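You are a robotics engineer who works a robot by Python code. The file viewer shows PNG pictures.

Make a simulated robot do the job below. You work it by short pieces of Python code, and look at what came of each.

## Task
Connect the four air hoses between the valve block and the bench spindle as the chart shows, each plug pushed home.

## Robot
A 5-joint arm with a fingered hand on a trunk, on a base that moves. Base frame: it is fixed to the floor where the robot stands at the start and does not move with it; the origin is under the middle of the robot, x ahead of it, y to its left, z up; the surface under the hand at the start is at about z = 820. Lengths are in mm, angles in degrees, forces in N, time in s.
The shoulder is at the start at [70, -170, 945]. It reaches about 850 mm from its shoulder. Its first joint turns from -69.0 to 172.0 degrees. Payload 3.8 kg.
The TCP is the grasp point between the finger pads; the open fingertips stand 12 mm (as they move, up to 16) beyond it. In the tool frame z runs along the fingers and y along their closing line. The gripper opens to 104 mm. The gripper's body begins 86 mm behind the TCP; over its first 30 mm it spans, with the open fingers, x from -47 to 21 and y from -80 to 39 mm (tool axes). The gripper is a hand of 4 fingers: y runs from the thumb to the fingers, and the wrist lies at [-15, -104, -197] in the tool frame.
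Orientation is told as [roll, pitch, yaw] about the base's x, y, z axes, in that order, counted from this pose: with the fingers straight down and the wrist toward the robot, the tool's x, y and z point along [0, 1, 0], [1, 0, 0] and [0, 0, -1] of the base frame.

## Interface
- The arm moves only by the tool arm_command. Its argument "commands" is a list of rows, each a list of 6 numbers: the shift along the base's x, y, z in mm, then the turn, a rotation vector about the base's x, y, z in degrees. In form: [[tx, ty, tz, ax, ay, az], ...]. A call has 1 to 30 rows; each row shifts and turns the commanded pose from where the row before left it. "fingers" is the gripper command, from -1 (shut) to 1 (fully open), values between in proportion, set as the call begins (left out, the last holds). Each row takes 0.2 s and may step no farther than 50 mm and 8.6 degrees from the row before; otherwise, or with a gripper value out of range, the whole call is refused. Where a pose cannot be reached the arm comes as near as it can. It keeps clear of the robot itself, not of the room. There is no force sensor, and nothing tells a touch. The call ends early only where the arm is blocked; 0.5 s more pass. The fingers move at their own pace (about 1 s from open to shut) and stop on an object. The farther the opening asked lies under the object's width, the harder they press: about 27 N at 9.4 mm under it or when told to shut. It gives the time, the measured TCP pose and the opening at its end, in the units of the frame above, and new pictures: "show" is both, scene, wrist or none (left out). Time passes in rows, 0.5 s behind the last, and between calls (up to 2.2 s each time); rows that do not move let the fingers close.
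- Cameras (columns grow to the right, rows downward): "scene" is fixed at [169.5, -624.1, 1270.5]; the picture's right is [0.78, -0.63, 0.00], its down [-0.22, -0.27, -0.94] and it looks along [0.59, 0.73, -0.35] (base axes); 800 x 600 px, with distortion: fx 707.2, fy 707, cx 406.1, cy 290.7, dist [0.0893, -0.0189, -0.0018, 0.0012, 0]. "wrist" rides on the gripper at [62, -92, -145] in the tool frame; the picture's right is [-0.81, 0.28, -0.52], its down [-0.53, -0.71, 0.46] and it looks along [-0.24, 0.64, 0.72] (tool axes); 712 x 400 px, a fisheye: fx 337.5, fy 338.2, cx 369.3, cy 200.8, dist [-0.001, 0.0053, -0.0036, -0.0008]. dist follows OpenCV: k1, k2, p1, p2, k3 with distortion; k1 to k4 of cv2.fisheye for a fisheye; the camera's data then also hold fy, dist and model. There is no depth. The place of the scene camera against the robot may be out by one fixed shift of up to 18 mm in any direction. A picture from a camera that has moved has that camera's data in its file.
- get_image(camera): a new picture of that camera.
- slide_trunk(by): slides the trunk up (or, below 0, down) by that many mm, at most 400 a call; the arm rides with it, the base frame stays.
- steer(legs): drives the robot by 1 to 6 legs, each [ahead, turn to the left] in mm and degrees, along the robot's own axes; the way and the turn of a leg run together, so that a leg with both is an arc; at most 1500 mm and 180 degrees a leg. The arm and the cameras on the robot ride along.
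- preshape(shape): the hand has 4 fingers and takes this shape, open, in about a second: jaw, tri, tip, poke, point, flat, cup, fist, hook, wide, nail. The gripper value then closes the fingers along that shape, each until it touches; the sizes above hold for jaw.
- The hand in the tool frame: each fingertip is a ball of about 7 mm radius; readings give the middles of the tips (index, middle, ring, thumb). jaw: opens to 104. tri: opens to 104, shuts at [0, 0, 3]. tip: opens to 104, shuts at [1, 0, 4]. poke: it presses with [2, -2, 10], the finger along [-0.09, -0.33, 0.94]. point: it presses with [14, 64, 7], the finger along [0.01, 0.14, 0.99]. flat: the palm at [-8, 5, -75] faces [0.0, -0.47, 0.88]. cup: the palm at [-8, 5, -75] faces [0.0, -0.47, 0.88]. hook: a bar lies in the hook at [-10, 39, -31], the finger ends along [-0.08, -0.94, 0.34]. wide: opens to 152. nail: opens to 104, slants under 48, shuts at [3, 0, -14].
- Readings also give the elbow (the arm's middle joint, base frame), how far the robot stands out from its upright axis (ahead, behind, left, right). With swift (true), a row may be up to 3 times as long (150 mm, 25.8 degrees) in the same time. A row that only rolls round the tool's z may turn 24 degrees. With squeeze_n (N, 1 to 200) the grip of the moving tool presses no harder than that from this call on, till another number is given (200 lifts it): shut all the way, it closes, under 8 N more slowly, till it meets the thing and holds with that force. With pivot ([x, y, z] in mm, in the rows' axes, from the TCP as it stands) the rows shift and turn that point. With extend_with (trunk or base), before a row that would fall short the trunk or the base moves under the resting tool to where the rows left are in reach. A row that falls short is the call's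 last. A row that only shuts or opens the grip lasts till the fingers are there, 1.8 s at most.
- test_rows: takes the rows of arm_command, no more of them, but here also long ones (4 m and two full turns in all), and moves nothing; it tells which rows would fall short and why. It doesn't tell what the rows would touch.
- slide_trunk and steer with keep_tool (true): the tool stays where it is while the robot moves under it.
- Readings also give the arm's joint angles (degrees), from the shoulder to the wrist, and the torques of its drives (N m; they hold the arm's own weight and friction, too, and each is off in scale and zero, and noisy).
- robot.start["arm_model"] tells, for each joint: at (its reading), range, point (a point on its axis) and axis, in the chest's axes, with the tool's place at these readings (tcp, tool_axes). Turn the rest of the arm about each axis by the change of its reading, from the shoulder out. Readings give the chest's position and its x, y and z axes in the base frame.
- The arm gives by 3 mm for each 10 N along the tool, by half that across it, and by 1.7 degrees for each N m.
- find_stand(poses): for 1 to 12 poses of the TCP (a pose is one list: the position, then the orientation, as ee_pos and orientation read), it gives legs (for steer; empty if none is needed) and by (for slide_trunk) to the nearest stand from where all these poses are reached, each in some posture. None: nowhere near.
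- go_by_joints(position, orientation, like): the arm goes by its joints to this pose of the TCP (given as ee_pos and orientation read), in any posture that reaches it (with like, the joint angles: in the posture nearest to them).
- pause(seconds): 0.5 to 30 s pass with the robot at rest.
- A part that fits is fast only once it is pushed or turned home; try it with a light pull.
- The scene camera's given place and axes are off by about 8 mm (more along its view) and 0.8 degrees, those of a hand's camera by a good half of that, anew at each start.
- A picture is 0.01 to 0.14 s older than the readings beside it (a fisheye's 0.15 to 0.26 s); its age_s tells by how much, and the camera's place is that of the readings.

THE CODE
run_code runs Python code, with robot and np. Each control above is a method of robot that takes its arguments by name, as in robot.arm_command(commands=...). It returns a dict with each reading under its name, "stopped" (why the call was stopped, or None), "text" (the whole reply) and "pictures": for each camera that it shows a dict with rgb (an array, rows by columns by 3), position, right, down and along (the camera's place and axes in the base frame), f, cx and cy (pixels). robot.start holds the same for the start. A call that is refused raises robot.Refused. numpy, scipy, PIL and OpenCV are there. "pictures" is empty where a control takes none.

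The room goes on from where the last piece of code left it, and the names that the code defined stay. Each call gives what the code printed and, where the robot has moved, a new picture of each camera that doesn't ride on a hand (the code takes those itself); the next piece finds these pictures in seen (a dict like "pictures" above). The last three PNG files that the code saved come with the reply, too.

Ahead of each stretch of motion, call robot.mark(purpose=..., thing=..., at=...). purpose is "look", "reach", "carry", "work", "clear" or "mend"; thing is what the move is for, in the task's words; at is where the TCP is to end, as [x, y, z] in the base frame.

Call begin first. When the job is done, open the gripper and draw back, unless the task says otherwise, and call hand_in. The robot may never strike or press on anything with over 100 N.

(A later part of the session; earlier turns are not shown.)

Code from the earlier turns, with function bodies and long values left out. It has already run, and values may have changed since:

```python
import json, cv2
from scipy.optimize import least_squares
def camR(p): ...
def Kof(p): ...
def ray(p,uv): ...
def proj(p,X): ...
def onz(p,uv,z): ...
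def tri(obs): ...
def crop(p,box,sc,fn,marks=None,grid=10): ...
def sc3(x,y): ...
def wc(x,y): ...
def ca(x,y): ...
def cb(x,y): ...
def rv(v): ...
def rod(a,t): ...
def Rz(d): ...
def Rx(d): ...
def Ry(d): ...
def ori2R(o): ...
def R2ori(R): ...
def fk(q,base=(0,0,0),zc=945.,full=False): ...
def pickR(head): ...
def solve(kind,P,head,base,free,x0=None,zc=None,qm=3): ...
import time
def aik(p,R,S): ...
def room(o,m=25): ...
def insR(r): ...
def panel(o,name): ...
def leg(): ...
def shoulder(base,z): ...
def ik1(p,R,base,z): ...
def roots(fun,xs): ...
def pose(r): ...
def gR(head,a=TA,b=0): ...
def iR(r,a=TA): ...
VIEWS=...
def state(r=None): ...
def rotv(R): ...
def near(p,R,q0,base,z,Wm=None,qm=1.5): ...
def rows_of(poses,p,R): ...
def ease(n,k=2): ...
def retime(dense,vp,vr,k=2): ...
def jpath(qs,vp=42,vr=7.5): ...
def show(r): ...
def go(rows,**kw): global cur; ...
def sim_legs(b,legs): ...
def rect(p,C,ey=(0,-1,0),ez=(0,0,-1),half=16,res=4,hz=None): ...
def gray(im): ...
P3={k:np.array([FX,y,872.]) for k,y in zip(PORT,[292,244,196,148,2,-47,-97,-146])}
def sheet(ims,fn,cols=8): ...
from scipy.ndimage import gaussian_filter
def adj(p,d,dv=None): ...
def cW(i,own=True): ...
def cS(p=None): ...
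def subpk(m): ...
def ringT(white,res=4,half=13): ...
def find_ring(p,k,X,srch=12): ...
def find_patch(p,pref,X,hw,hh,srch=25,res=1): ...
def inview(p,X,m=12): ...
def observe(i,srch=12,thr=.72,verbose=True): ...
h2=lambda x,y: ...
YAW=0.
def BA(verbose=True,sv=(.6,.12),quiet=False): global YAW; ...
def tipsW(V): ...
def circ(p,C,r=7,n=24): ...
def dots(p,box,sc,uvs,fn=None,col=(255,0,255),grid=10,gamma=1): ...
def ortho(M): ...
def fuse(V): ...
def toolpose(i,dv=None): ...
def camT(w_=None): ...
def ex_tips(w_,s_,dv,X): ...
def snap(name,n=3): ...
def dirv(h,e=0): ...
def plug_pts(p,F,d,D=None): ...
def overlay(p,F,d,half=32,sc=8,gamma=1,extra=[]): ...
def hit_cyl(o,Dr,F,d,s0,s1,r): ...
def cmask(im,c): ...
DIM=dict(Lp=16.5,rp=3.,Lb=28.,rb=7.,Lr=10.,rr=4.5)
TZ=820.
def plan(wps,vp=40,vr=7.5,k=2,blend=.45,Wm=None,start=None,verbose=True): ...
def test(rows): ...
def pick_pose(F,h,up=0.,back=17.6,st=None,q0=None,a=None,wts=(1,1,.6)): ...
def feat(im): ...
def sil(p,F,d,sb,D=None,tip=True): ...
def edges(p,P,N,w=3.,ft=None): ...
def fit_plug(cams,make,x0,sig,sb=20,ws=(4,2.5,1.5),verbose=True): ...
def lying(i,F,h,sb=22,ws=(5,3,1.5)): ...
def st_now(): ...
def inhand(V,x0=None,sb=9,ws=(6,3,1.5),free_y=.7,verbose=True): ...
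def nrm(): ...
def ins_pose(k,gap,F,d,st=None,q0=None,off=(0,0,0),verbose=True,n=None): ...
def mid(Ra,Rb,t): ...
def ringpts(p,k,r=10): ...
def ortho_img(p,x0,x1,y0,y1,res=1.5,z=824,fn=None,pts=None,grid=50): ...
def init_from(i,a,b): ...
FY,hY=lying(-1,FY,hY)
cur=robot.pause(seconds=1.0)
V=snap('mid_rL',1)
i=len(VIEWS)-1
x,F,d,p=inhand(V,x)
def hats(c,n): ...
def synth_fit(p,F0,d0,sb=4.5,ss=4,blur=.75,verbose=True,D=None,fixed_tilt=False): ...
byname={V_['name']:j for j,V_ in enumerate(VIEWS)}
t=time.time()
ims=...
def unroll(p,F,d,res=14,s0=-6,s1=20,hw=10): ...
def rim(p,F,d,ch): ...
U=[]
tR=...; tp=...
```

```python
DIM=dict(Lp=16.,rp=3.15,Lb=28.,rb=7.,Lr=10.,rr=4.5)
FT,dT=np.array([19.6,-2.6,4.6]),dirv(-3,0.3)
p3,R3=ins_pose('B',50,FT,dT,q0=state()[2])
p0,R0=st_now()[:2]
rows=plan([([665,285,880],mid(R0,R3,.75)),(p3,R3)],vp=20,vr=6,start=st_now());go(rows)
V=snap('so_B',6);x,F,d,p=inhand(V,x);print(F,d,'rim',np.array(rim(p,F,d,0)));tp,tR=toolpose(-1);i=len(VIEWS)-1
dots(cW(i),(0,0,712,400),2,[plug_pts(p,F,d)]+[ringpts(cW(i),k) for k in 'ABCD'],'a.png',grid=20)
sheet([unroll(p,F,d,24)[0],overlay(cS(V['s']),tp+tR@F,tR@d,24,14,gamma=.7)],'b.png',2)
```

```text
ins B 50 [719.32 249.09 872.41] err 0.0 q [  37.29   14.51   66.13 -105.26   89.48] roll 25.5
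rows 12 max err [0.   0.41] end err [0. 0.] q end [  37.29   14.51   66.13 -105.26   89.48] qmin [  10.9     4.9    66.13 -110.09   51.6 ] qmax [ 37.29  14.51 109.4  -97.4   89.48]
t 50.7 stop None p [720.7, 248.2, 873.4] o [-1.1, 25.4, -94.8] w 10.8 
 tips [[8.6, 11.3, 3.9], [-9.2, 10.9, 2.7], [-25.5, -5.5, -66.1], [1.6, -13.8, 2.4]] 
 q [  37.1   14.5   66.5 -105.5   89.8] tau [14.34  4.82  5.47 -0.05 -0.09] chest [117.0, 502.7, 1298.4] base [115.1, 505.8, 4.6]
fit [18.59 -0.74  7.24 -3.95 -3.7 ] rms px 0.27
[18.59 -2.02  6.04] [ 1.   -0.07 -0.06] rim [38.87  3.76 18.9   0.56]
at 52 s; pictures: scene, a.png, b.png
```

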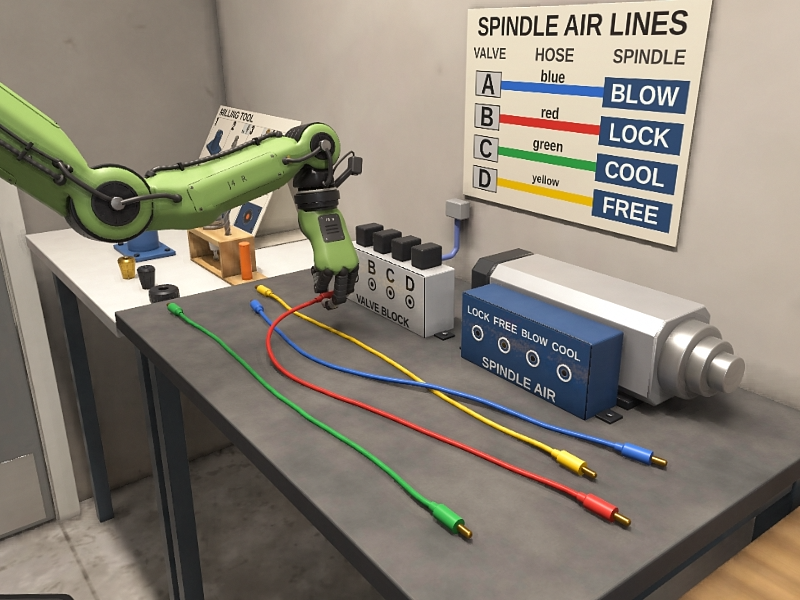

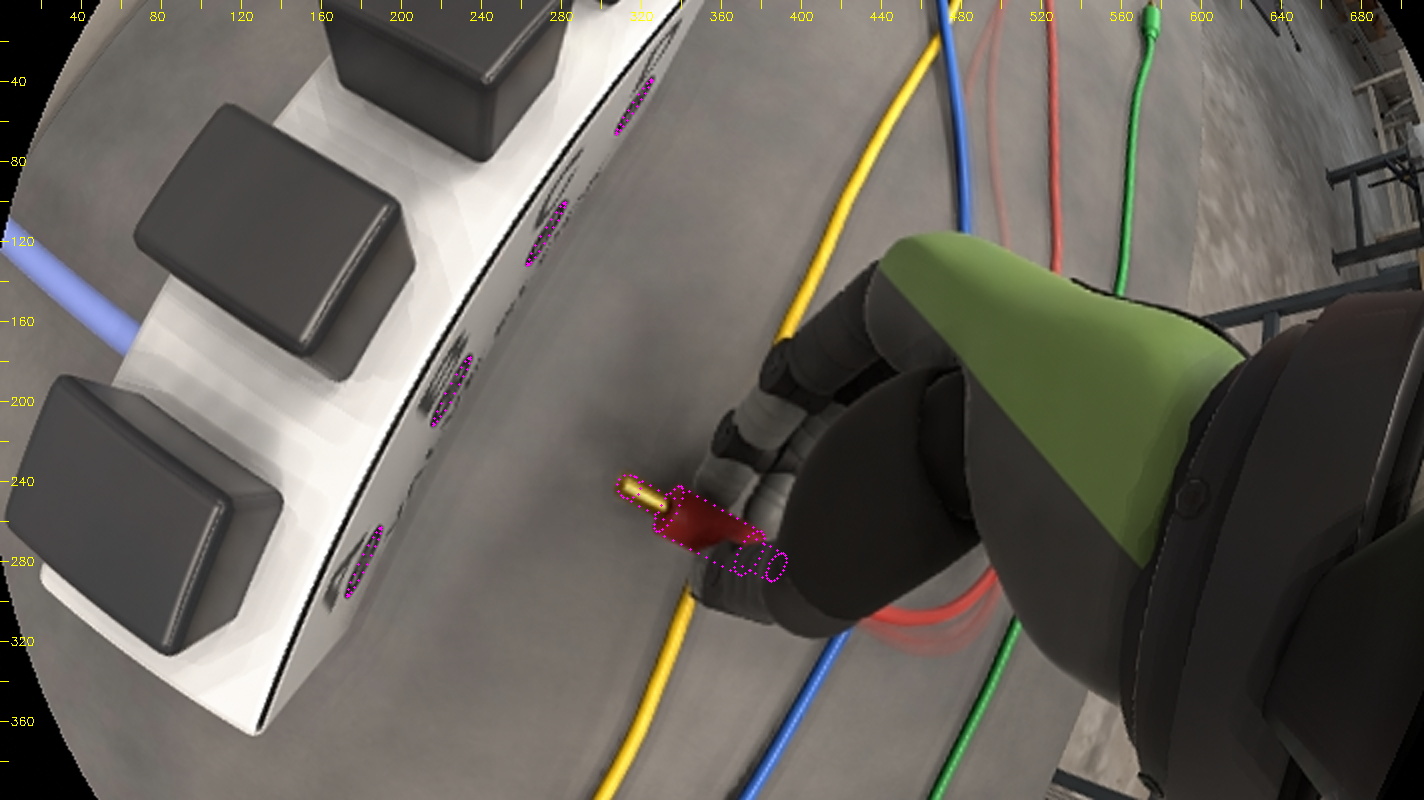

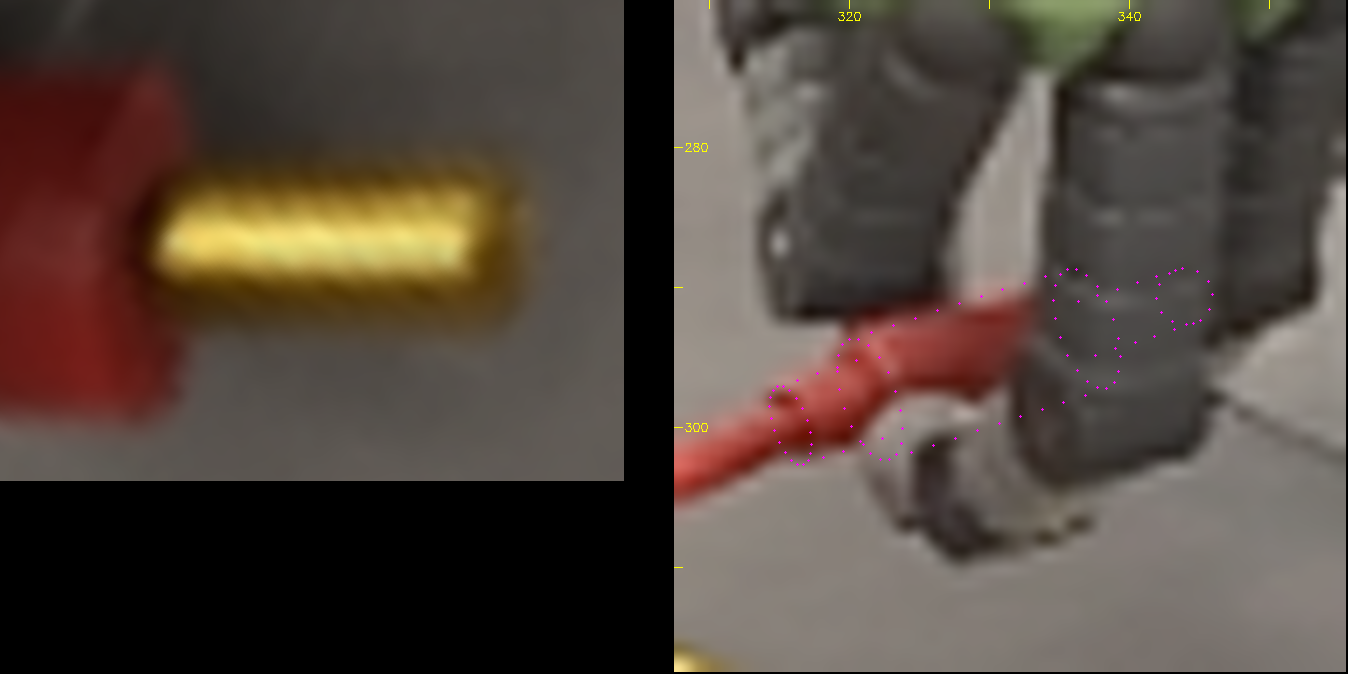

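```python
VIEWS.pop();V=snap('so_B',6);i=len(VIEWS)-1
def ring_y(p,k):
    "sideways place of a ring seen at a grazing angle"
    g=gray(rect(p,P3[k],half=18,hz=5,res=8));pr=g.mean(0);a=np.arange(-18*8,18*8+1)/8;pr=pr-np.polyval(np.polyfit(np.r_[a[:30],a[-30:]],np.r_[pr[:30],pr[-30:]],1),a)
    pr=pr*(-1 if k in 'ABCD' else 1);sh=np.arange(-3,3.01,.05);sc=[np.sum(np.interp(s_+a[np.abs(a)<14],a,pr)*np.interp(s_-a[np.abs(a)<14],a,pr)) for s_ in sh]
    return -sh[int(np.argmax(sc))]
print('ring y offsets',[round(ring_y(cW(i),k),2) for k in 'ABCD'])
def sil_scene(p,F,d,top=(-26.5,-10),rel=(-36.5,-30.5),bot=True):
    v=F-p['position'];a=np.cross(d,v);a/=np.linalg.norm(a);a*=np.sign(a[2]);P=[];N=[]
    for s_ in np.linspace(*top,10): P.append(F+s_*d+DIM['rb']*a);N.append(a)
    for s_ in np.linspace(*rel,4):
        for sg in ((1,-1) if bot else (1,)): P.append(F+s_*d+sg*DIM['rr']*a);N.append(sg*a)
    return np.array(P),np.array(N)
def joint(i,F0,d0,top=(-20,-10),sb=7,use=(1,1),prior=None,verbose=True):
    pw,ps=cW(i),cS(VIEWS[i]['s']);fw,fs=feat(pw['rgb']),feat(ps['rgb']);fs=fs*[1,1,.4]
    x0=np.r_[F0,np.degrees(np.arctan2(d0[1],d0[0])),np.degrees(np.arcsin(d0[2]))];x=x0.copy();mk=lambda y:(y[:3],dirv(y[3],y[4]))
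    for w_ in (3,2,1.5):
        Ew=edges(pw,*sil(pw,*mk(x),sb),w_,fw);Es=edges(ps,*sil_scene(ps,*mk(x),top),min(w_,2),fs)
        def res(y):
            return np.r_[(y-x0)/[3,3,3,6,6],((proj(pw,sil(pw,*mk(y),sb)[0])-Ew[0])*Ew[1]).sum(1)*np.minimum(Ew[2]/.06,1)/.5*use[0],((proj(ps,sil_scene(ps,*mk(y),top)[0])-Es[0])*Es[1]).sum(1)*np.minimum(Es[2]/.06,1)/.4*use[1]]
        o=least_squares(res,x,loss='cauchy',f_scale=1.5);x=o.x
    F,d=mk(x);tp,tR=toolpose(i);Ft,dt=tR.T@(F-tp),tR.T@d
    if verbose: print('world',x,'sd',np.sqrt(np.diag(np.linalg.inv(o.jac.T@o.jac))),'\n tool',Ft,np.degrees([np.arctan2(dt[1],dt[0]),np.arcsin(dt[2])]),'scene res',o.fun[-18:]*.4)
    joint.Es=Es[0];return F,d,Ft,dt
x,F,d,p=inhand(V,x);tp,tR=toolpose(i);print('rim',np.array(rim(p,F,d,0)))
Fw,dw,FT,dT=joint(i,tp+tR@F,tR@d);print('tip',Fw+16*dw,'port',P3['B'])
u=proj(cS(),Fw-18*dw);c=dots(cS(V['s']),(u[0]-22,u[1]-16,u[0]+22,u[1]+16),22,[plug_pts(cS(),Fw,dw)],gamma=.7)
for a_,b_ in joint.Es: cv2.circle(c,(int((a_-int(u[0]-22)+.5)*22),int((b_-int(u[1]-16)+.5)*22)),2,(0,255,255),-1)
sheet([c,unroll(cW(i),Fw,dw,24)[0]],'a.png',2)
ortho_img(cS(V['s']),440,860,-380,530,1.6,fn='b.png')
```

```text
ring y offsets [np.float64(-0.35), np.float64(-0.15), np.float64(-0.15), np.float64(-0.25)]
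fit [ 18.12  -0.09   8.53 -10.6  -13.81] rms px 0.355
rim [32.63  3.34 31.26  0.43]
world [739.01 251.93 868.69  -2.01   3.21] sd [0.26 0.11 1.21 0.45 2.09] 
 tool [18.55 -2.36  6.12] [-3.91 -2.71] scene res [-0.9  -0.96 -0.98 -0.92 -0.6   0.49  0.6   0.77  0.9   1.02  0.91  0.49  0.6   0.15  0.38 -0.12 -0.57  0.3 ]
tip [754.97 251.37 869.59] port [805.11 250.56 869.03]
at 52 s; pictures: a.png, b.png
```

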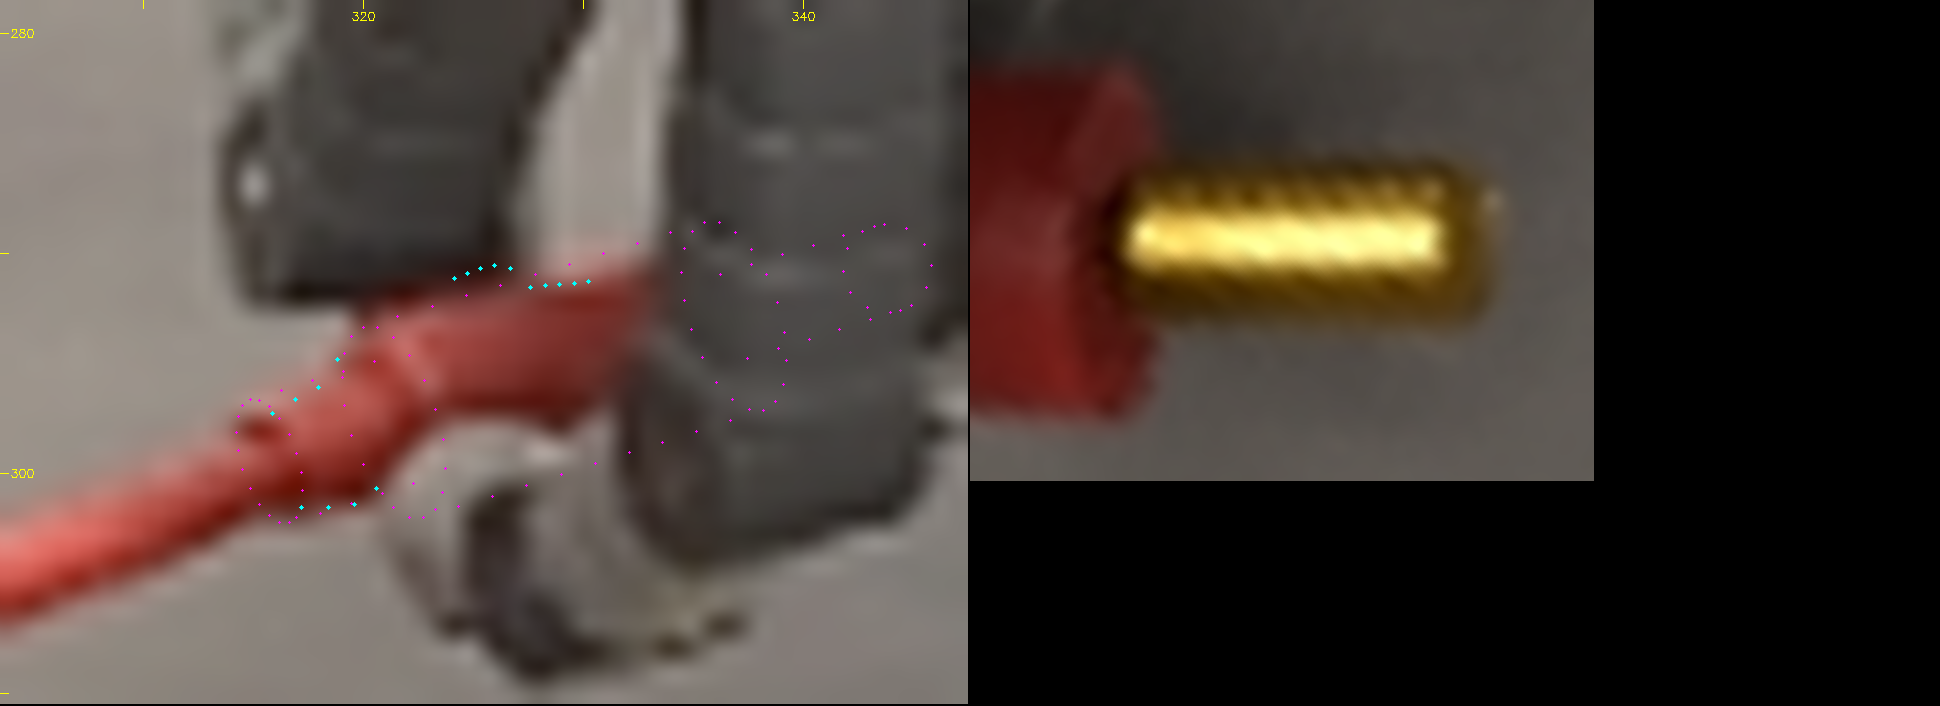

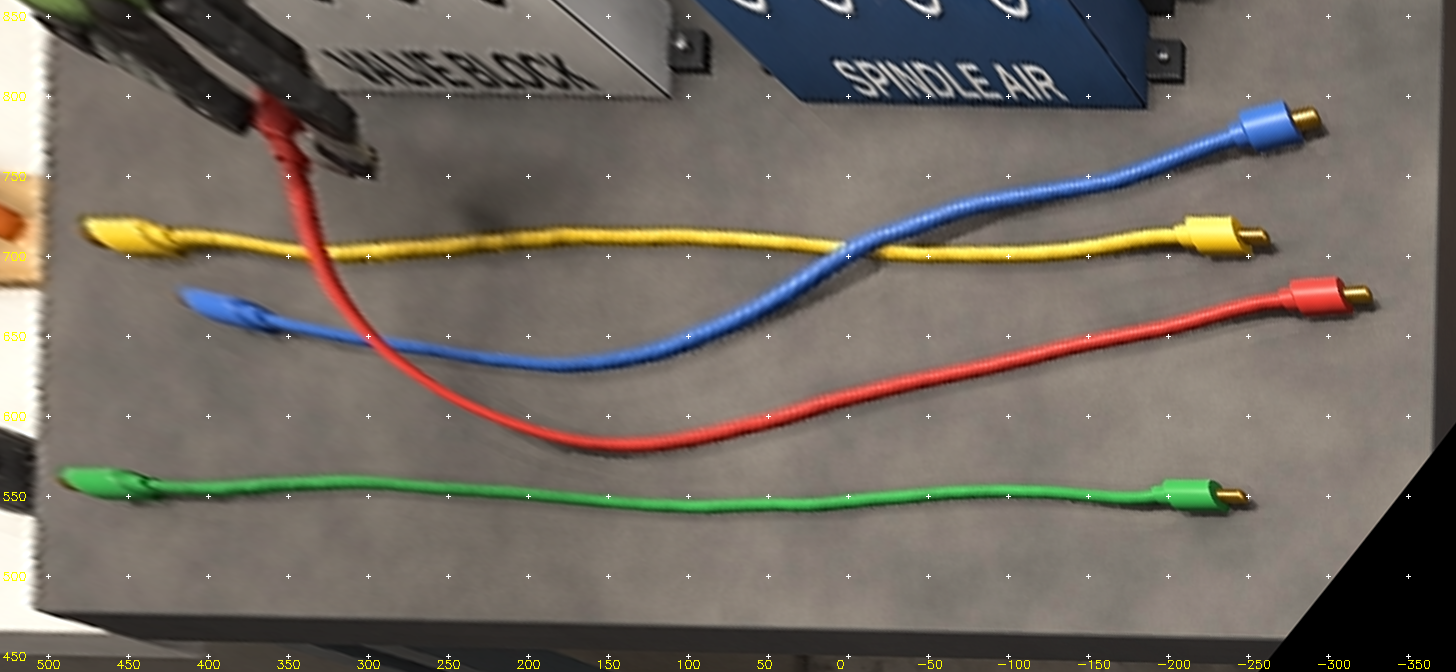

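```python
p3,R3=ins_pose('B',5,FT,dT,q0=state()[2],off=(0,-.2,0))
rows=plan([(p3,R3)],vp=13,vr=4,k=1,start=st_now());go(rows)
V=snap('near_B',1);i=len(VIEWS)-1;tp,tR=toolpose(i)
print('pred tip',tp+tR@(FT+16*dT),'port',P3['B'])
def near_sheet(i,Fw,dw,k,fn='a.png'):
    V=VIEWS[i];u=proj(cS(),Fw-12*dw);c=dots(cS(V['s']),(u[0]-24,u[1]-18,u[0]+24,u[1]+18),17,[plug_pts(cS(),Fw,dw),ringpts(cS(),k)],gamma=.7)
    a=dots(cW(i),(270,190,400,320),5,[plug_pts(cW(i),Fw,dw),ringpts(cW(i),k,4)],gamma=.8);sheet([a,c],fn,2)
near_sheet(i,tp+tR@FT,tR@dT,'B');dots(cW(i),(0,0,712,400),2,[proj(cW(i),[P3['vTL'],P3['vTR']])],'b.png',grid=20)
```

```text
ins B 5 [765.66 246.88 874.62] err 0.0 q [ 52.53  13.94  37.65 -94.76  86.14] roll 29.0
rows 5 max err [0.   0.26] end err [0. 0.] q end [ 52.53  13.94  37.65 -94.76  86.14] qmin [  37.1    13.94   37.65 -105.5    86.14] qmax [ 52.53  14.5   66.5  -94.76  89.8 ]
t 53.1 stop None p [765.2, 246.5, 873.8] o [-4.7, 28.8, -95.3] w 10.2 
 tips [[7.9, 10.1, 3.8], [-9.4, 11.9, 2.9], [-25.5, -5.5, -66.1], [0.4, -13.9, 3.1]] 
 q [ 52.5  13.9  37.8 -94.7  85.9] tau [15.98  4.09  5.96 -0.27 -0.08] chest [116.7, 502.7, 1298.4] base [115.1, 505.8, 4.6]
pred tip [799.85 251.6  868.2 ] port [805.11 250.56 869.03]
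at 53 s; pictures: scene, a.png, b.png
```

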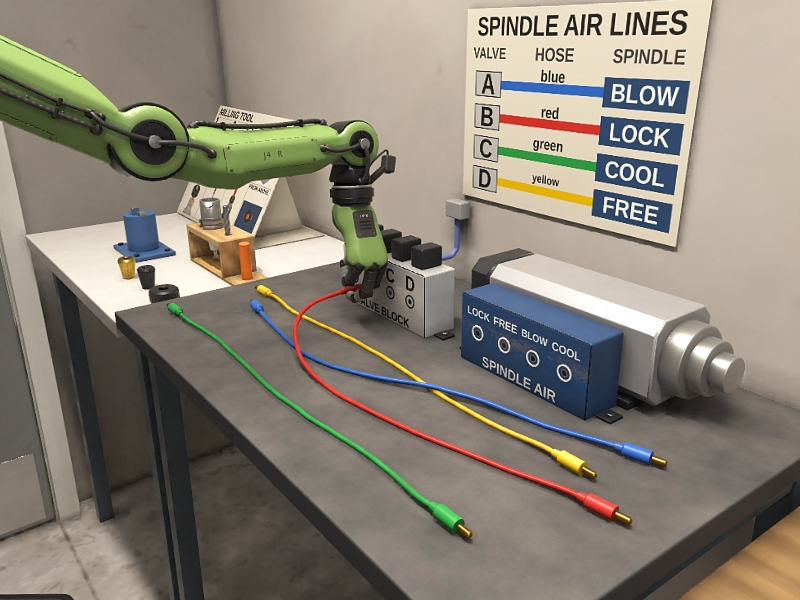

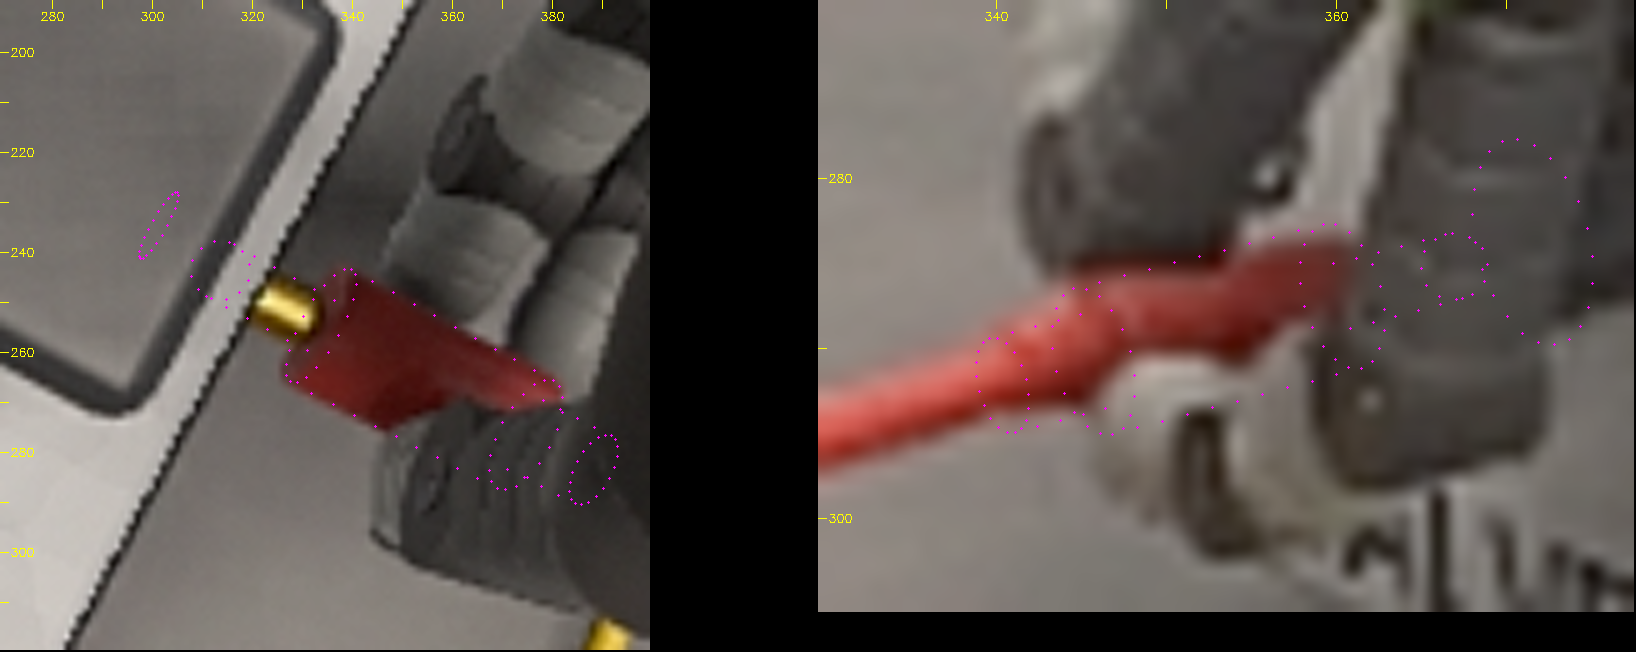

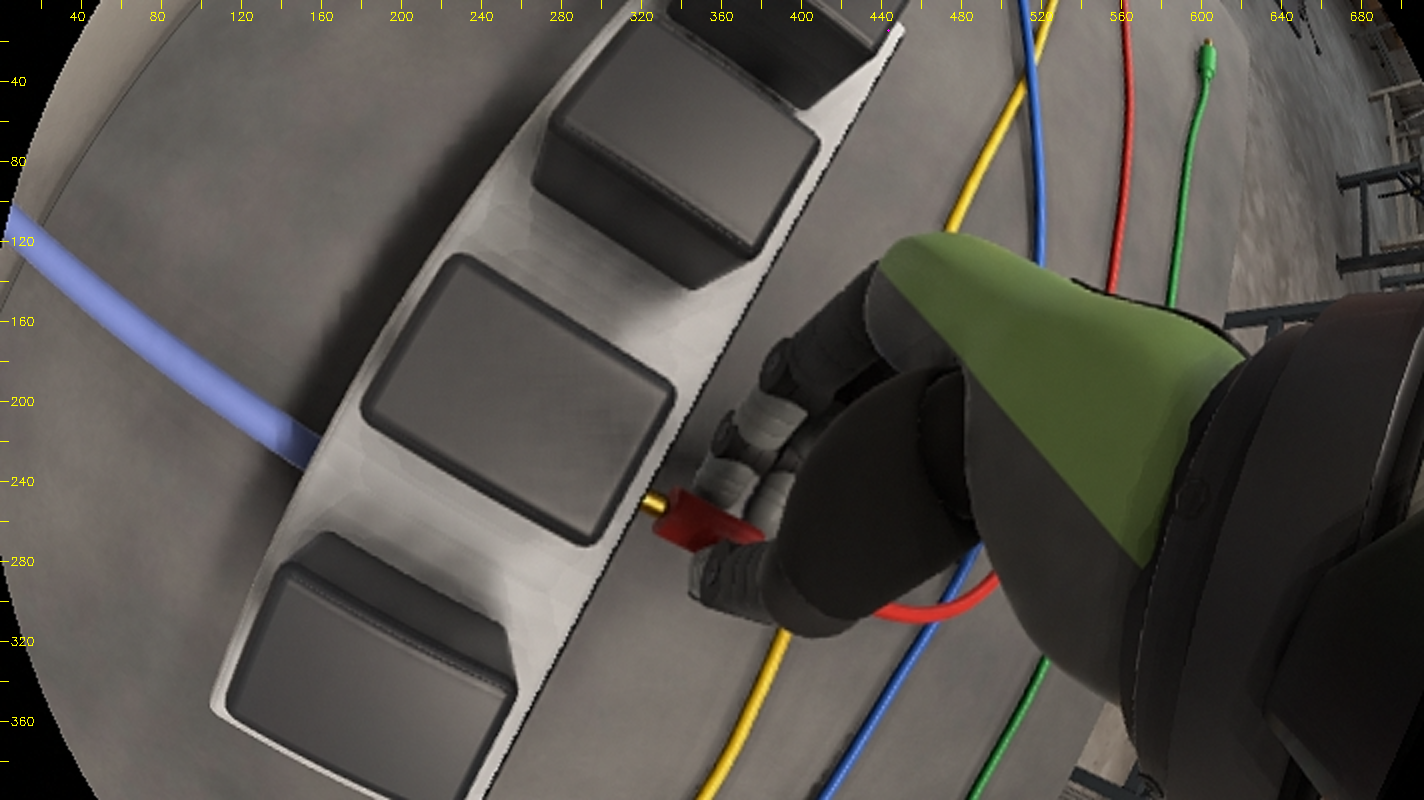

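```python
ey=Rz(YAW)[:,1]
def top_rect(p,k,z,res=6): return rect(p,np.r_[(P3[k]+28*nrm())[:2],z],ey=-ey,ez=-nrm(),half=30,hz=36,res=res)
sheet([top_rect(cW(j),'B',z) for z in (945,950) for j in (i-1,i)]+[top_rect(cS(),'B',z) for z in (945,950)]+[top_rect(cW(j),'B',919) for j in (i-1,i)],'a.png',4)
print(cW(i)['position'],cW(i-1)['position'])
Fw,dw,FT2,dT2=joint(i,tp+tR@FT,tR@dT,top=(-12,-2));print('tip',Fw+16*dw)
```

```text
[ 840.78  255.03 1044.23] [ 786.9   265.28 1046.96]
world [783.99 252.04 866.45  -0.15  -4.16] sd [0.2  0.07 0.3  0.7  0.98] 
 tool [18.81 -1.71  7.7 ] [-2.48  1.42] scene res [-0.74  0.67  0.27  0.09  0.06  0.03  0.   -0.02 -0.03 -0.02  0.31  0.62  0.79  0.52  0.19  0.39  0.06  0.27]
tip [799.95 251.99 865.29]
at 53 s; pictures: a.png
```

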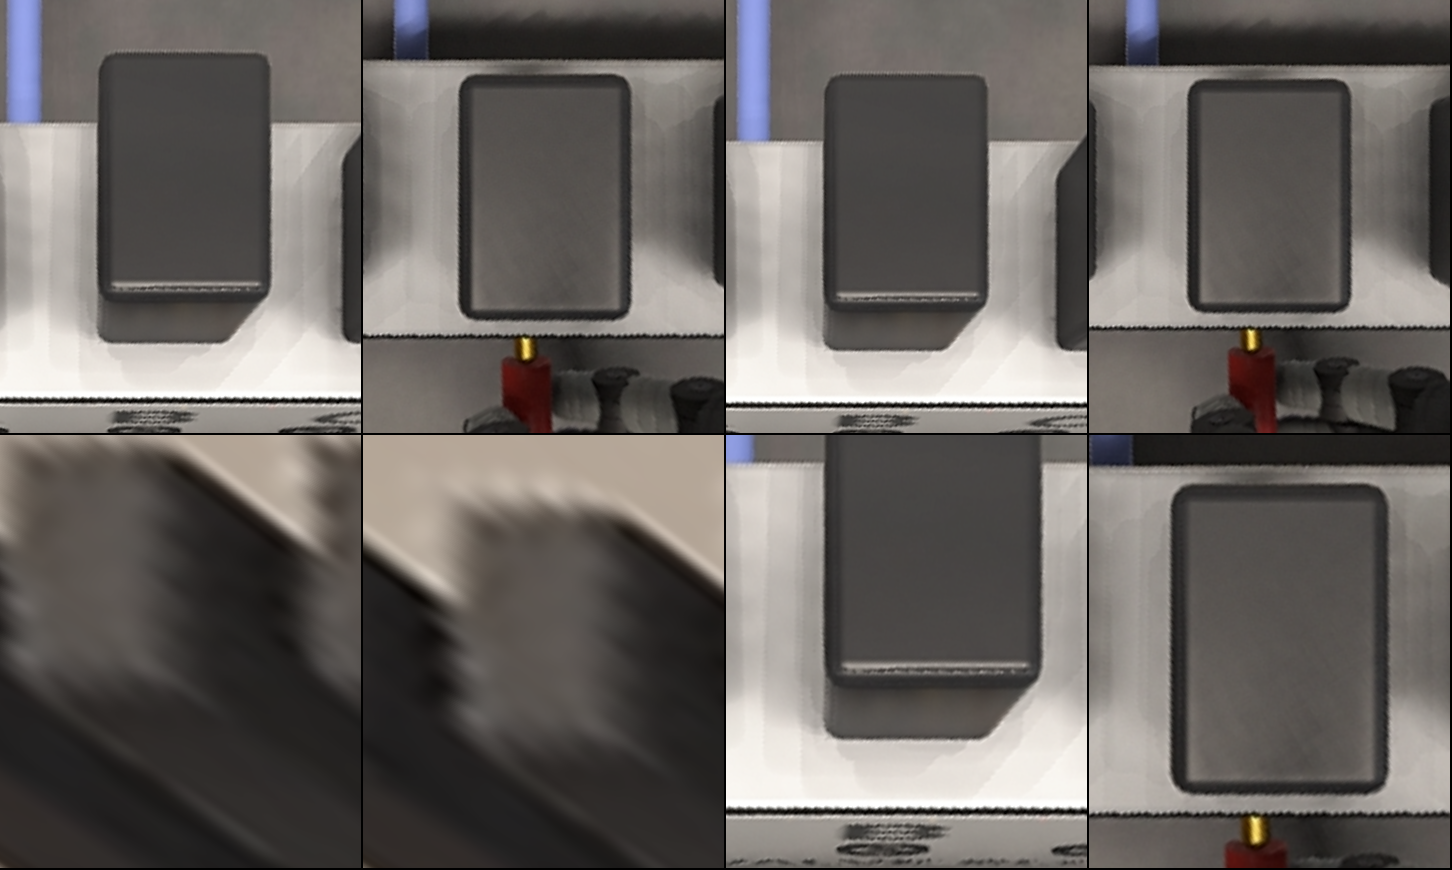

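```python
robot.mark(purpose='work',thing='red hose plug into valve port B',at=[786,246,874])
dw=dirv(-.2,-1.3);Fw=np.array([800,252.,867.7])-16*dw;FT,dT=tR.T@(Fw-tp),tR.T@dw;print(FT,dT)
nn=dirv(YAW,1.5)
pa,Ra=ins_pose('B',2,FT,dT,q0=state()[2],off=(0,-.4,0),n=nn);pb,Rb=ins_pose('B',-8,FT,dT,q0=state()[2],off=(0,-.4,-.2),n=nn)
p0,R0=st_now()[:2]
rows=rows_of([(pa,Ra),(pa+(pb-pa)*.2,mid(Ra,Rb,.2)),(pa+(pb-pa)*.6,mid(Ra,Rb,.6)),(pb,Rb)],p0,R0);print(rows);go(rows)
V=snap('in_B',1);i=len(VIEWS)-1;tp,tR=toolpose(i)
print('pred tip',tp+tR@(FT+16*dT),'port',P3['B'])
near_sheet(i,tp+tR@FT,tR@dT,'B')
```

```text
[18.7 -2.5  6.3] [ 1.   -0.07 -0.02]
ins B 2 [768.2  246.73 873.35] err 0.0 q [ 49.56  13.94  43.46 -94.81  87.74] roll 28.1
ins B -8 [778.19 246.45 873.36] err 0.0 q [ 53.23  13.86  36.25 -91.22  87.23] roll 28.8
[[ 2.79 -1.06 -0.35 -1.03 -2.79 -1.06]
 [ 2.   -0.06  0.    0.15 -0.    0.  ]
 [ 4.   -0.12  0.    0.3  -0.01  0.01]
 [ 4.   -0.12  0.    0.3  -0.01  0.01]]
t 54.3 stop None p [778.3, 244.3, 871.9] o [-1.3, 28.8, -94.8] w 8.5 
 tips [[8.6, 6.3, 2.6], [-9.2, 8.4, 2.4], [-25.5, -5.5, -66.1], [1.5, -7.0, 1.3]] 
 q [ 53.2  13.9  36.1 -91.   87.2] tau [15.89  3.25  5.96 -0.21 -0.11] chest [117.0, 502.7, 1298.4] base [115.1, 505.8, 4.6]
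pred tip [812.79 248.48 867.97] port [805.11 250.56 869.03]
at 55 s; pictures: scene, a.png
```

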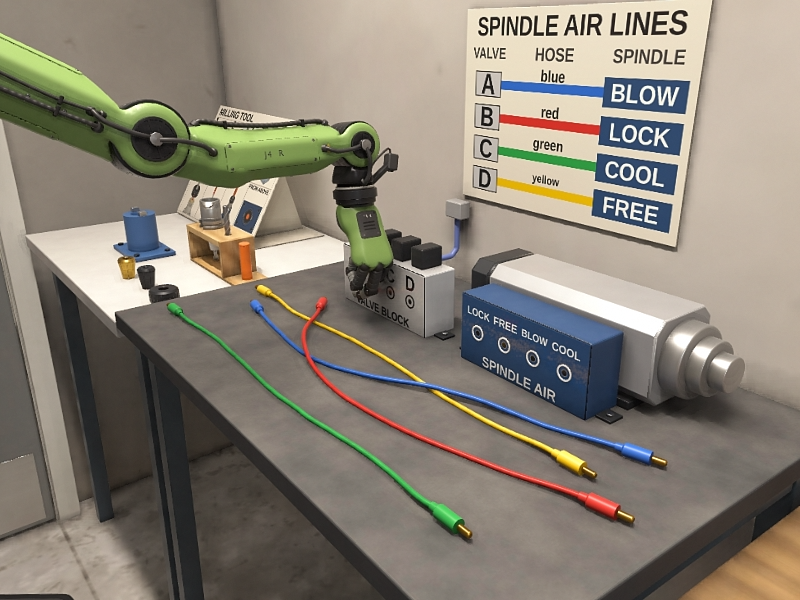

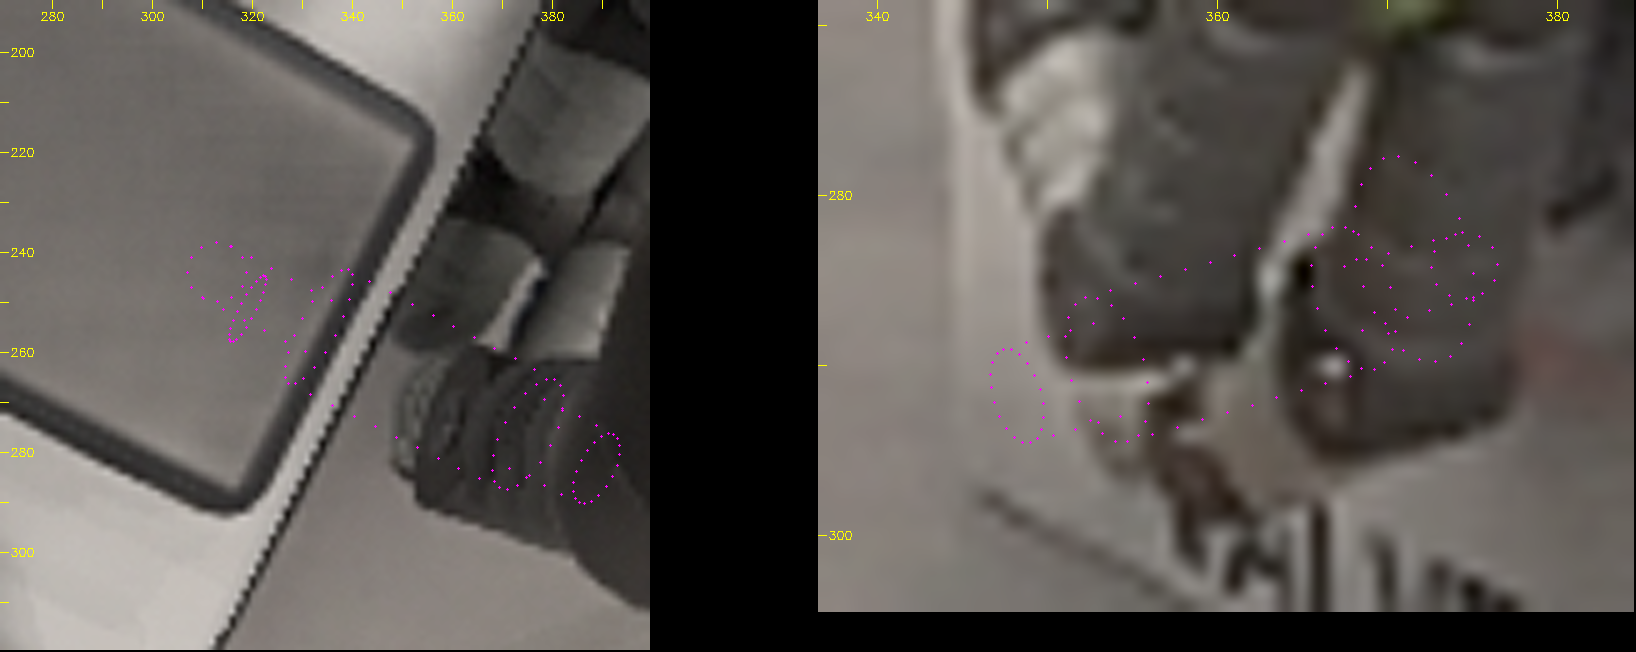

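```python
V=snap('drop2',3)
ortho_img(cS(V['s']),440,860,-380,530,1.6,fn='a.png',z=825)
dots(cW(-1),(0,0,712,400),2,[np.zeros((1,2))],'b.png',grid=20)
dots(cS(V['s']),(240,270,360,370),9,[np.zeros((1,2))],'c.png')
```

```text
at 55 s; pictures: a.png, b.png, c.png
```

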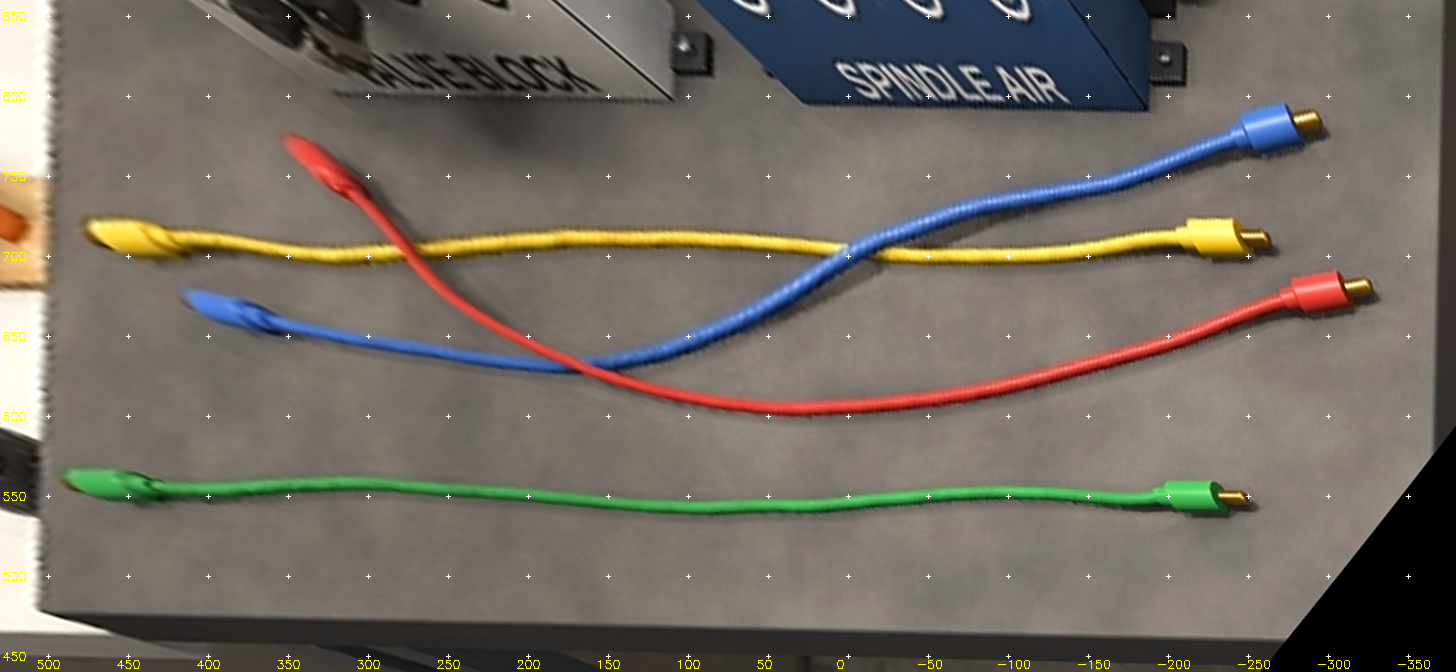

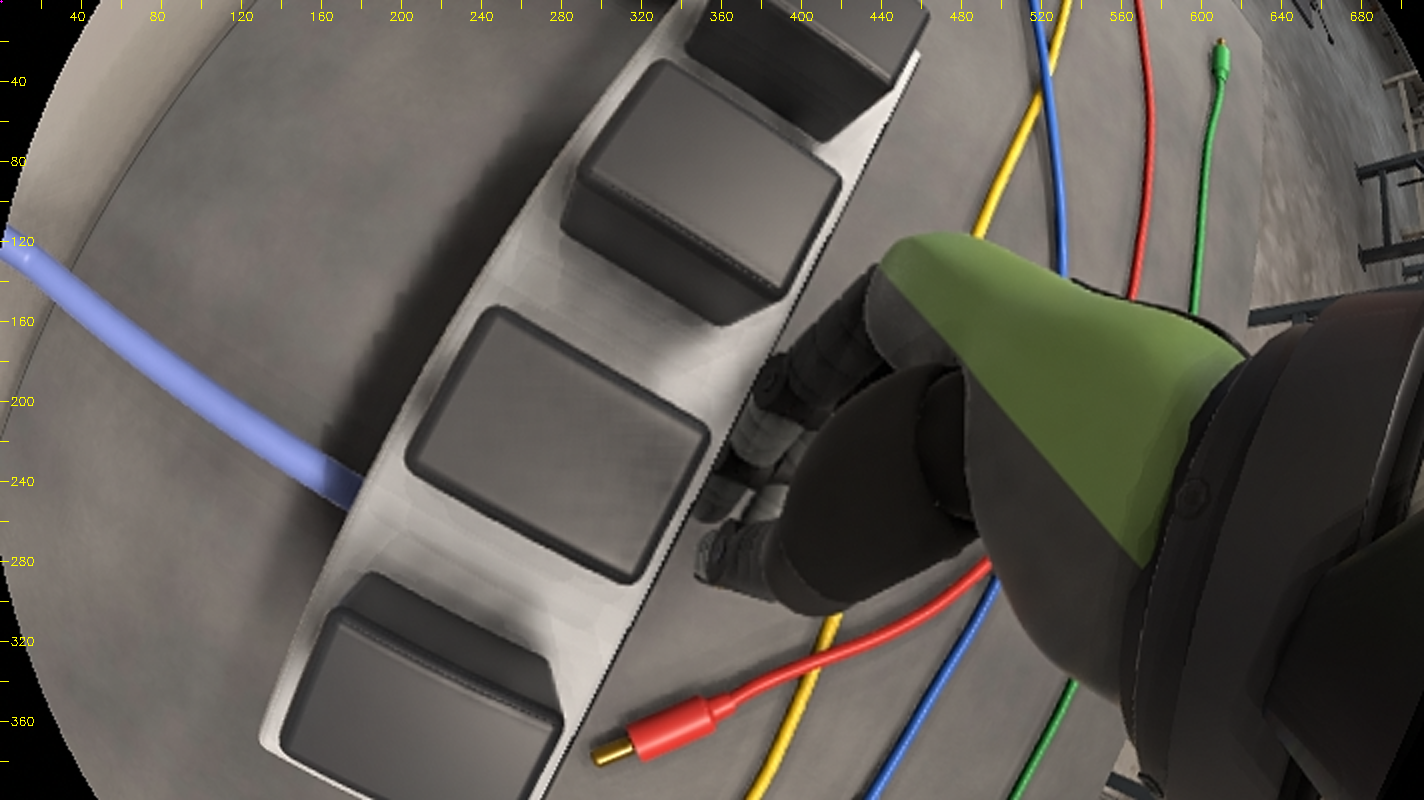

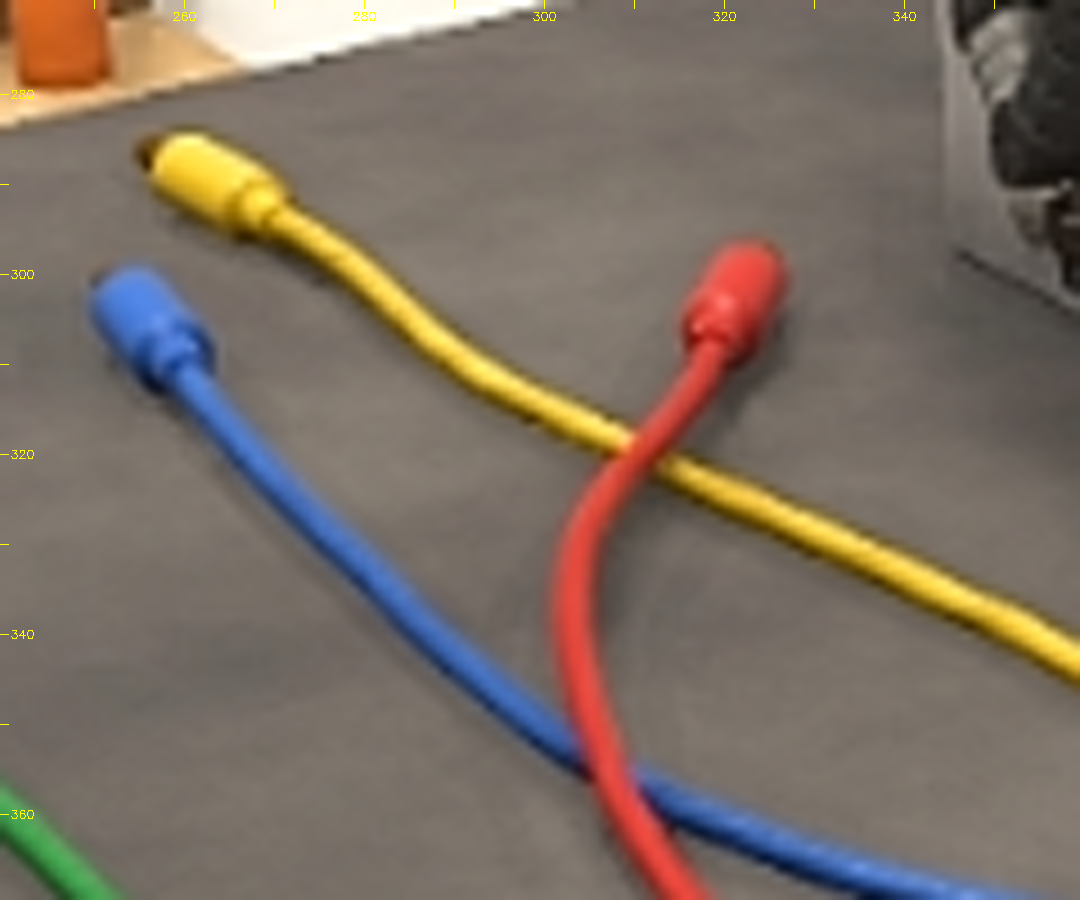

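```python
F_,h_=init_from(-1,h2(633,742),h2(710,711));FR,hR=lying(-1,F_,h_,24)
xx=fit_plug([(cW(-1),1),(cS(V['s']),1)],lambda y:(y[:3],dirv(y[3],y[4])),[*FR,hR,0],np.array([10,10,5,15.,5]),24,(2,1.5))
j=byname['pre_rL'];tp,tR=toolpose(j)
def c5(x,y): return (280+x/5-.4,150+y/5-.4)
def s10(x,y):
    u=proj(cS(),toolpose(j)[0]);return (int(u[0]-45)+x/10-.45,int(u[1]-70)+y/10-.45)
for nm,a,b in [('thumb IP',c5(425,880),s10(232,668)),('index PIP',c5(730,75),s10(712,452))]:
    X,e=tri([(cW(j),a),(cS(),b)]);print(nm,tR.T@(X-tp),e)
print('index DIP',onz(camT(),c5(600,240),-15.5),'thumb IP',onz(camT(),c5(425,880),-16))
GN=np.array([3.1,-1.7,-15.])
def pick_pose(F,h,up=0.,back=21.,st=None,q0=None,a=2.,wts=(2,.7,.6),verbose=True,zc=None):
    p,R,q,base,z=st or state();Rd=gR(h,a);Gw=np.array(F,float)-back*dirv(h);Gw[2]=(zc or TZ+8.6)+up
    Wm=np.diag(wts)@pickR(h).T;RR=Rd;qq=q if q0 is None else np.array(q0,float)
    for _ in range(3): qq,pp,RR=near(Gw-RR@GN,Rd,qq,base,z,Wm)
    pick_pose.err=pickR(h).T@rotv(RR@Rd.T);pick_pose.q=qq
    if verbose: print('pick pose',pp,'pos err',np.linalg.norm(pp+RR@GN-Gw).round(2),'rot err (roll,tilt,yaw)',pick_pose.err,'q',qq)
    return pp,RR
p,R,q,b,z=state()
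for h in (5,-5,-12,-20):
  for zz in (1298,1150):
    print(h,zz,end=' ');st=(p,R,q,(b[0],b[1],h),zz);pick_pose(FR,hR,st=st,q0=[40,0,60,-70,50])
```

```text
fit [760.43 328.89  46.27] rms px 0.29
fit [760.61 328.47 827.92  49.04  -5.8 ] rms px 0.495
thumb IP [ -1.1  -40.06 -16.69] [0.4410242201420392, 0.44102422014204146]
index PIP [  1.22  51.2  -36.43] [1.6950537173540976, 1.6950537173542428]
index DIP [  0.76  40.77 -15.5 ] thumb IP [ -1.25 -40.25 -16.  ]
5 1298 pick pose [747.82 313.57 813.31] pos err 0.04 rot err (roll,tilt,yaw) [  1.61  12.61 -15.75] q [ 18.49   9.69  79.24 -59.35  37.97]
5 1150 pick pose [747.65 313.27 813.3 ] pos err 0.04 rot err (roll,tilt,yaw) [  1.33  11.59 -13.51] q [ 25.81  11.37  99.15 -87.44  38.27]
-5 1298 pick pose [748.41 314.24 813.4 ] pos err 0.04 rot err (roll,tilt,yaw) [  1.31  15.65 -18.38] q [ 23.61  -0.66  71.49 -53.58  26.19]
-5 1150 pick pose [748.43 314.27 813.41] pos err 0.05 rot err (roll,tilt,yaw) [  1.34  15.83 -18.37] q [ 29.33  -0.77  92.8  -80.54  26.35]
-12 1298 pick pose [748.75 314.62 813.48] pos err 0.04 rot err (roll,tilt,yaw) [  1.08  17.41 -19.61] q [ 26.88  -7.42  64.83 -49.53  19.27]
-12 1150 pick pose [748.86 314.85 813.52] pos err 0.05 rot err (roll,tilt,yaw) [  1.23  18.29 -20.82] q [ 31.35  -8.74  87.36 -76.23  19.17]
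-20 1298 pick pose [749.06 314.98 813.56] pos err 0.04 rot err (roll,tilt,yaw) [  0.85  19.09 -20.62] q [ 30.68 -14.56  55.6  -44.52  12.62]
-20 1150 pick pose [749.26 315.42 813.65] pos err 0.05 rot err (roll,tilt,yaw) [  1.07  20.69 -22.94] q [ 33.35 -17.17  80.22 -71.53  12.06]
at 55 s; pictures: none, as the robot has not moved
```

```python
FB,hB=np.array([668,397,827.]),80.;FG,hG=np.array([555.5,468,827.]),91.
FN,dN=np.array([24.5,-1.7,-11.8]),dirv(0,0)
def pickP(F,h,dy=0,a=2.,back=21.):
    R=gR(h+dy,a);G_=np.array(F,float)-back*dirv(h);G_[2]=TZ+8.6;return G_-R@GN,R
def insP(k,r,gap=-16):
    R=Rz(YAW)@insR(r);return P3[k]-(gap+16)*nrm()-R@FN,R
def okq(q): return q[2]>24 and abs(q[3])<112
for bx,by in [(60,490),(60,420),(60,350),(60,280),(100,300),(150,200)]:
    print('BASE',bx,by)
    for z in (1150,1225,1300):
        t=f' z={z}'
        for nm,F,h in [('red',FR,47),('blue',FB,hB),('green',FG,hG),('yel',FY,90)]:
            r=roots(lambda hh:ik1(*pickP(F,h),(bx,by,hh),z),np.arange(-10,110,4.));t+=f' {nm}:'+(','.join(f'{x_[0]:.0f}' for x_ in r if okq(x_[1])) or '-')
        for k,ro in [('B',20),('B',5),('A',-10),('C',25),('D',25),('D',10)]:
            r=roots(lambda hh:ik1(*insP(k,ro),(bx,by,hh),z),np.arange(-10,110,4.));t+=f' {k}{ro}:'+(','.join(f'{x_[0]:.0f}' for x_ in r if okq(x_[1])) or '-')
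        print(t)
```

```text
BASE 60 490
 z=1150 red:26 blue:13 green:21 yel:13 B20:21 B5:- A-10:- C25:15 D25:16 D10:26
 z=1225 red:28 blue:15 green:24 yel:14 B20:21 B5:34 A-10:47 C25:- D25:- D10:26
 z=1300 red:32 blue:19 green:33 yel:16 B20:23 B5:36 A-10:50 C25:- D25:- D10:-
BASE 60 420
 z=1150 red:33 blue:25 green:35 yel:25 B20:- B5:- A-10:- C25:17 D25:15 D10:28
 z=1225 red:36 blue:28 green:41 yel:27 B20:24 B5:38 A-10:- C25:16 D25:15 D10:28
 z=1300 red:40 blue:33 green:- yel:30 B20:26 B5:39 A-10:55 C25:- D25:- D10:30
BASE 60 350
 z=1150 red:41 blue:36 green:47 yel:36 B20:- B5:- A-10:- C25:- D25:18 D10:-
 z=1225 red:43 blue:39 green:53 yel:38 B20:29 B5:- A-10:- C25:20 D25:17 D10:32
 z=1300 red:47 blue:45 green:66 yel:42 B20:30 B5:44 A-10:60 C25:21 D25:- D10:33
BASE 60 280
 z=1150 red:48 blue:45 green:- yel:45 B20:- B5:- A-10:- C25:- D25:- D10:-
 z=1225 red:50 blue:49 green:63 yel:48 B20:34 B5:- A-10:- C25:24 D25:21 D10:36
 z=1300 red:54 blue:54 green:72 yel:52 B20:35 B5:49 A-10:67 C25:25 D25:22 D10:37
BASE 100 300
 z=1150 red:- blue:45 green:- yel:44 B20:- B5:- A-10:- C25:- D25:- D10:-
 z=1225 red:48 blue:49 green:66 yel:48 B20:- B5:- A-10:- C25:20 D25:17 D10:-
 z=1300 red:52 blue:55 green:81 yel:53 B20:30 B5:44 A-10:- C25:21 D25:17 D10:32
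BASE 150 200
 z=1150 red:- blue:- green:- yel:60 B20:- B5:- A-10:- C25:- D25:- D10:-
 z=1225 red:- blue:65 green:83 yel:64 B20:- B5:- A-10:- C25:- D25:- D10:-
 z=1300 red:63 blue:72 green:93 yel:69 B20:- B5:- A-10:- C25:28 D25:23 D10:-
at 55 s; pictures: none, as the robot has not moved
```

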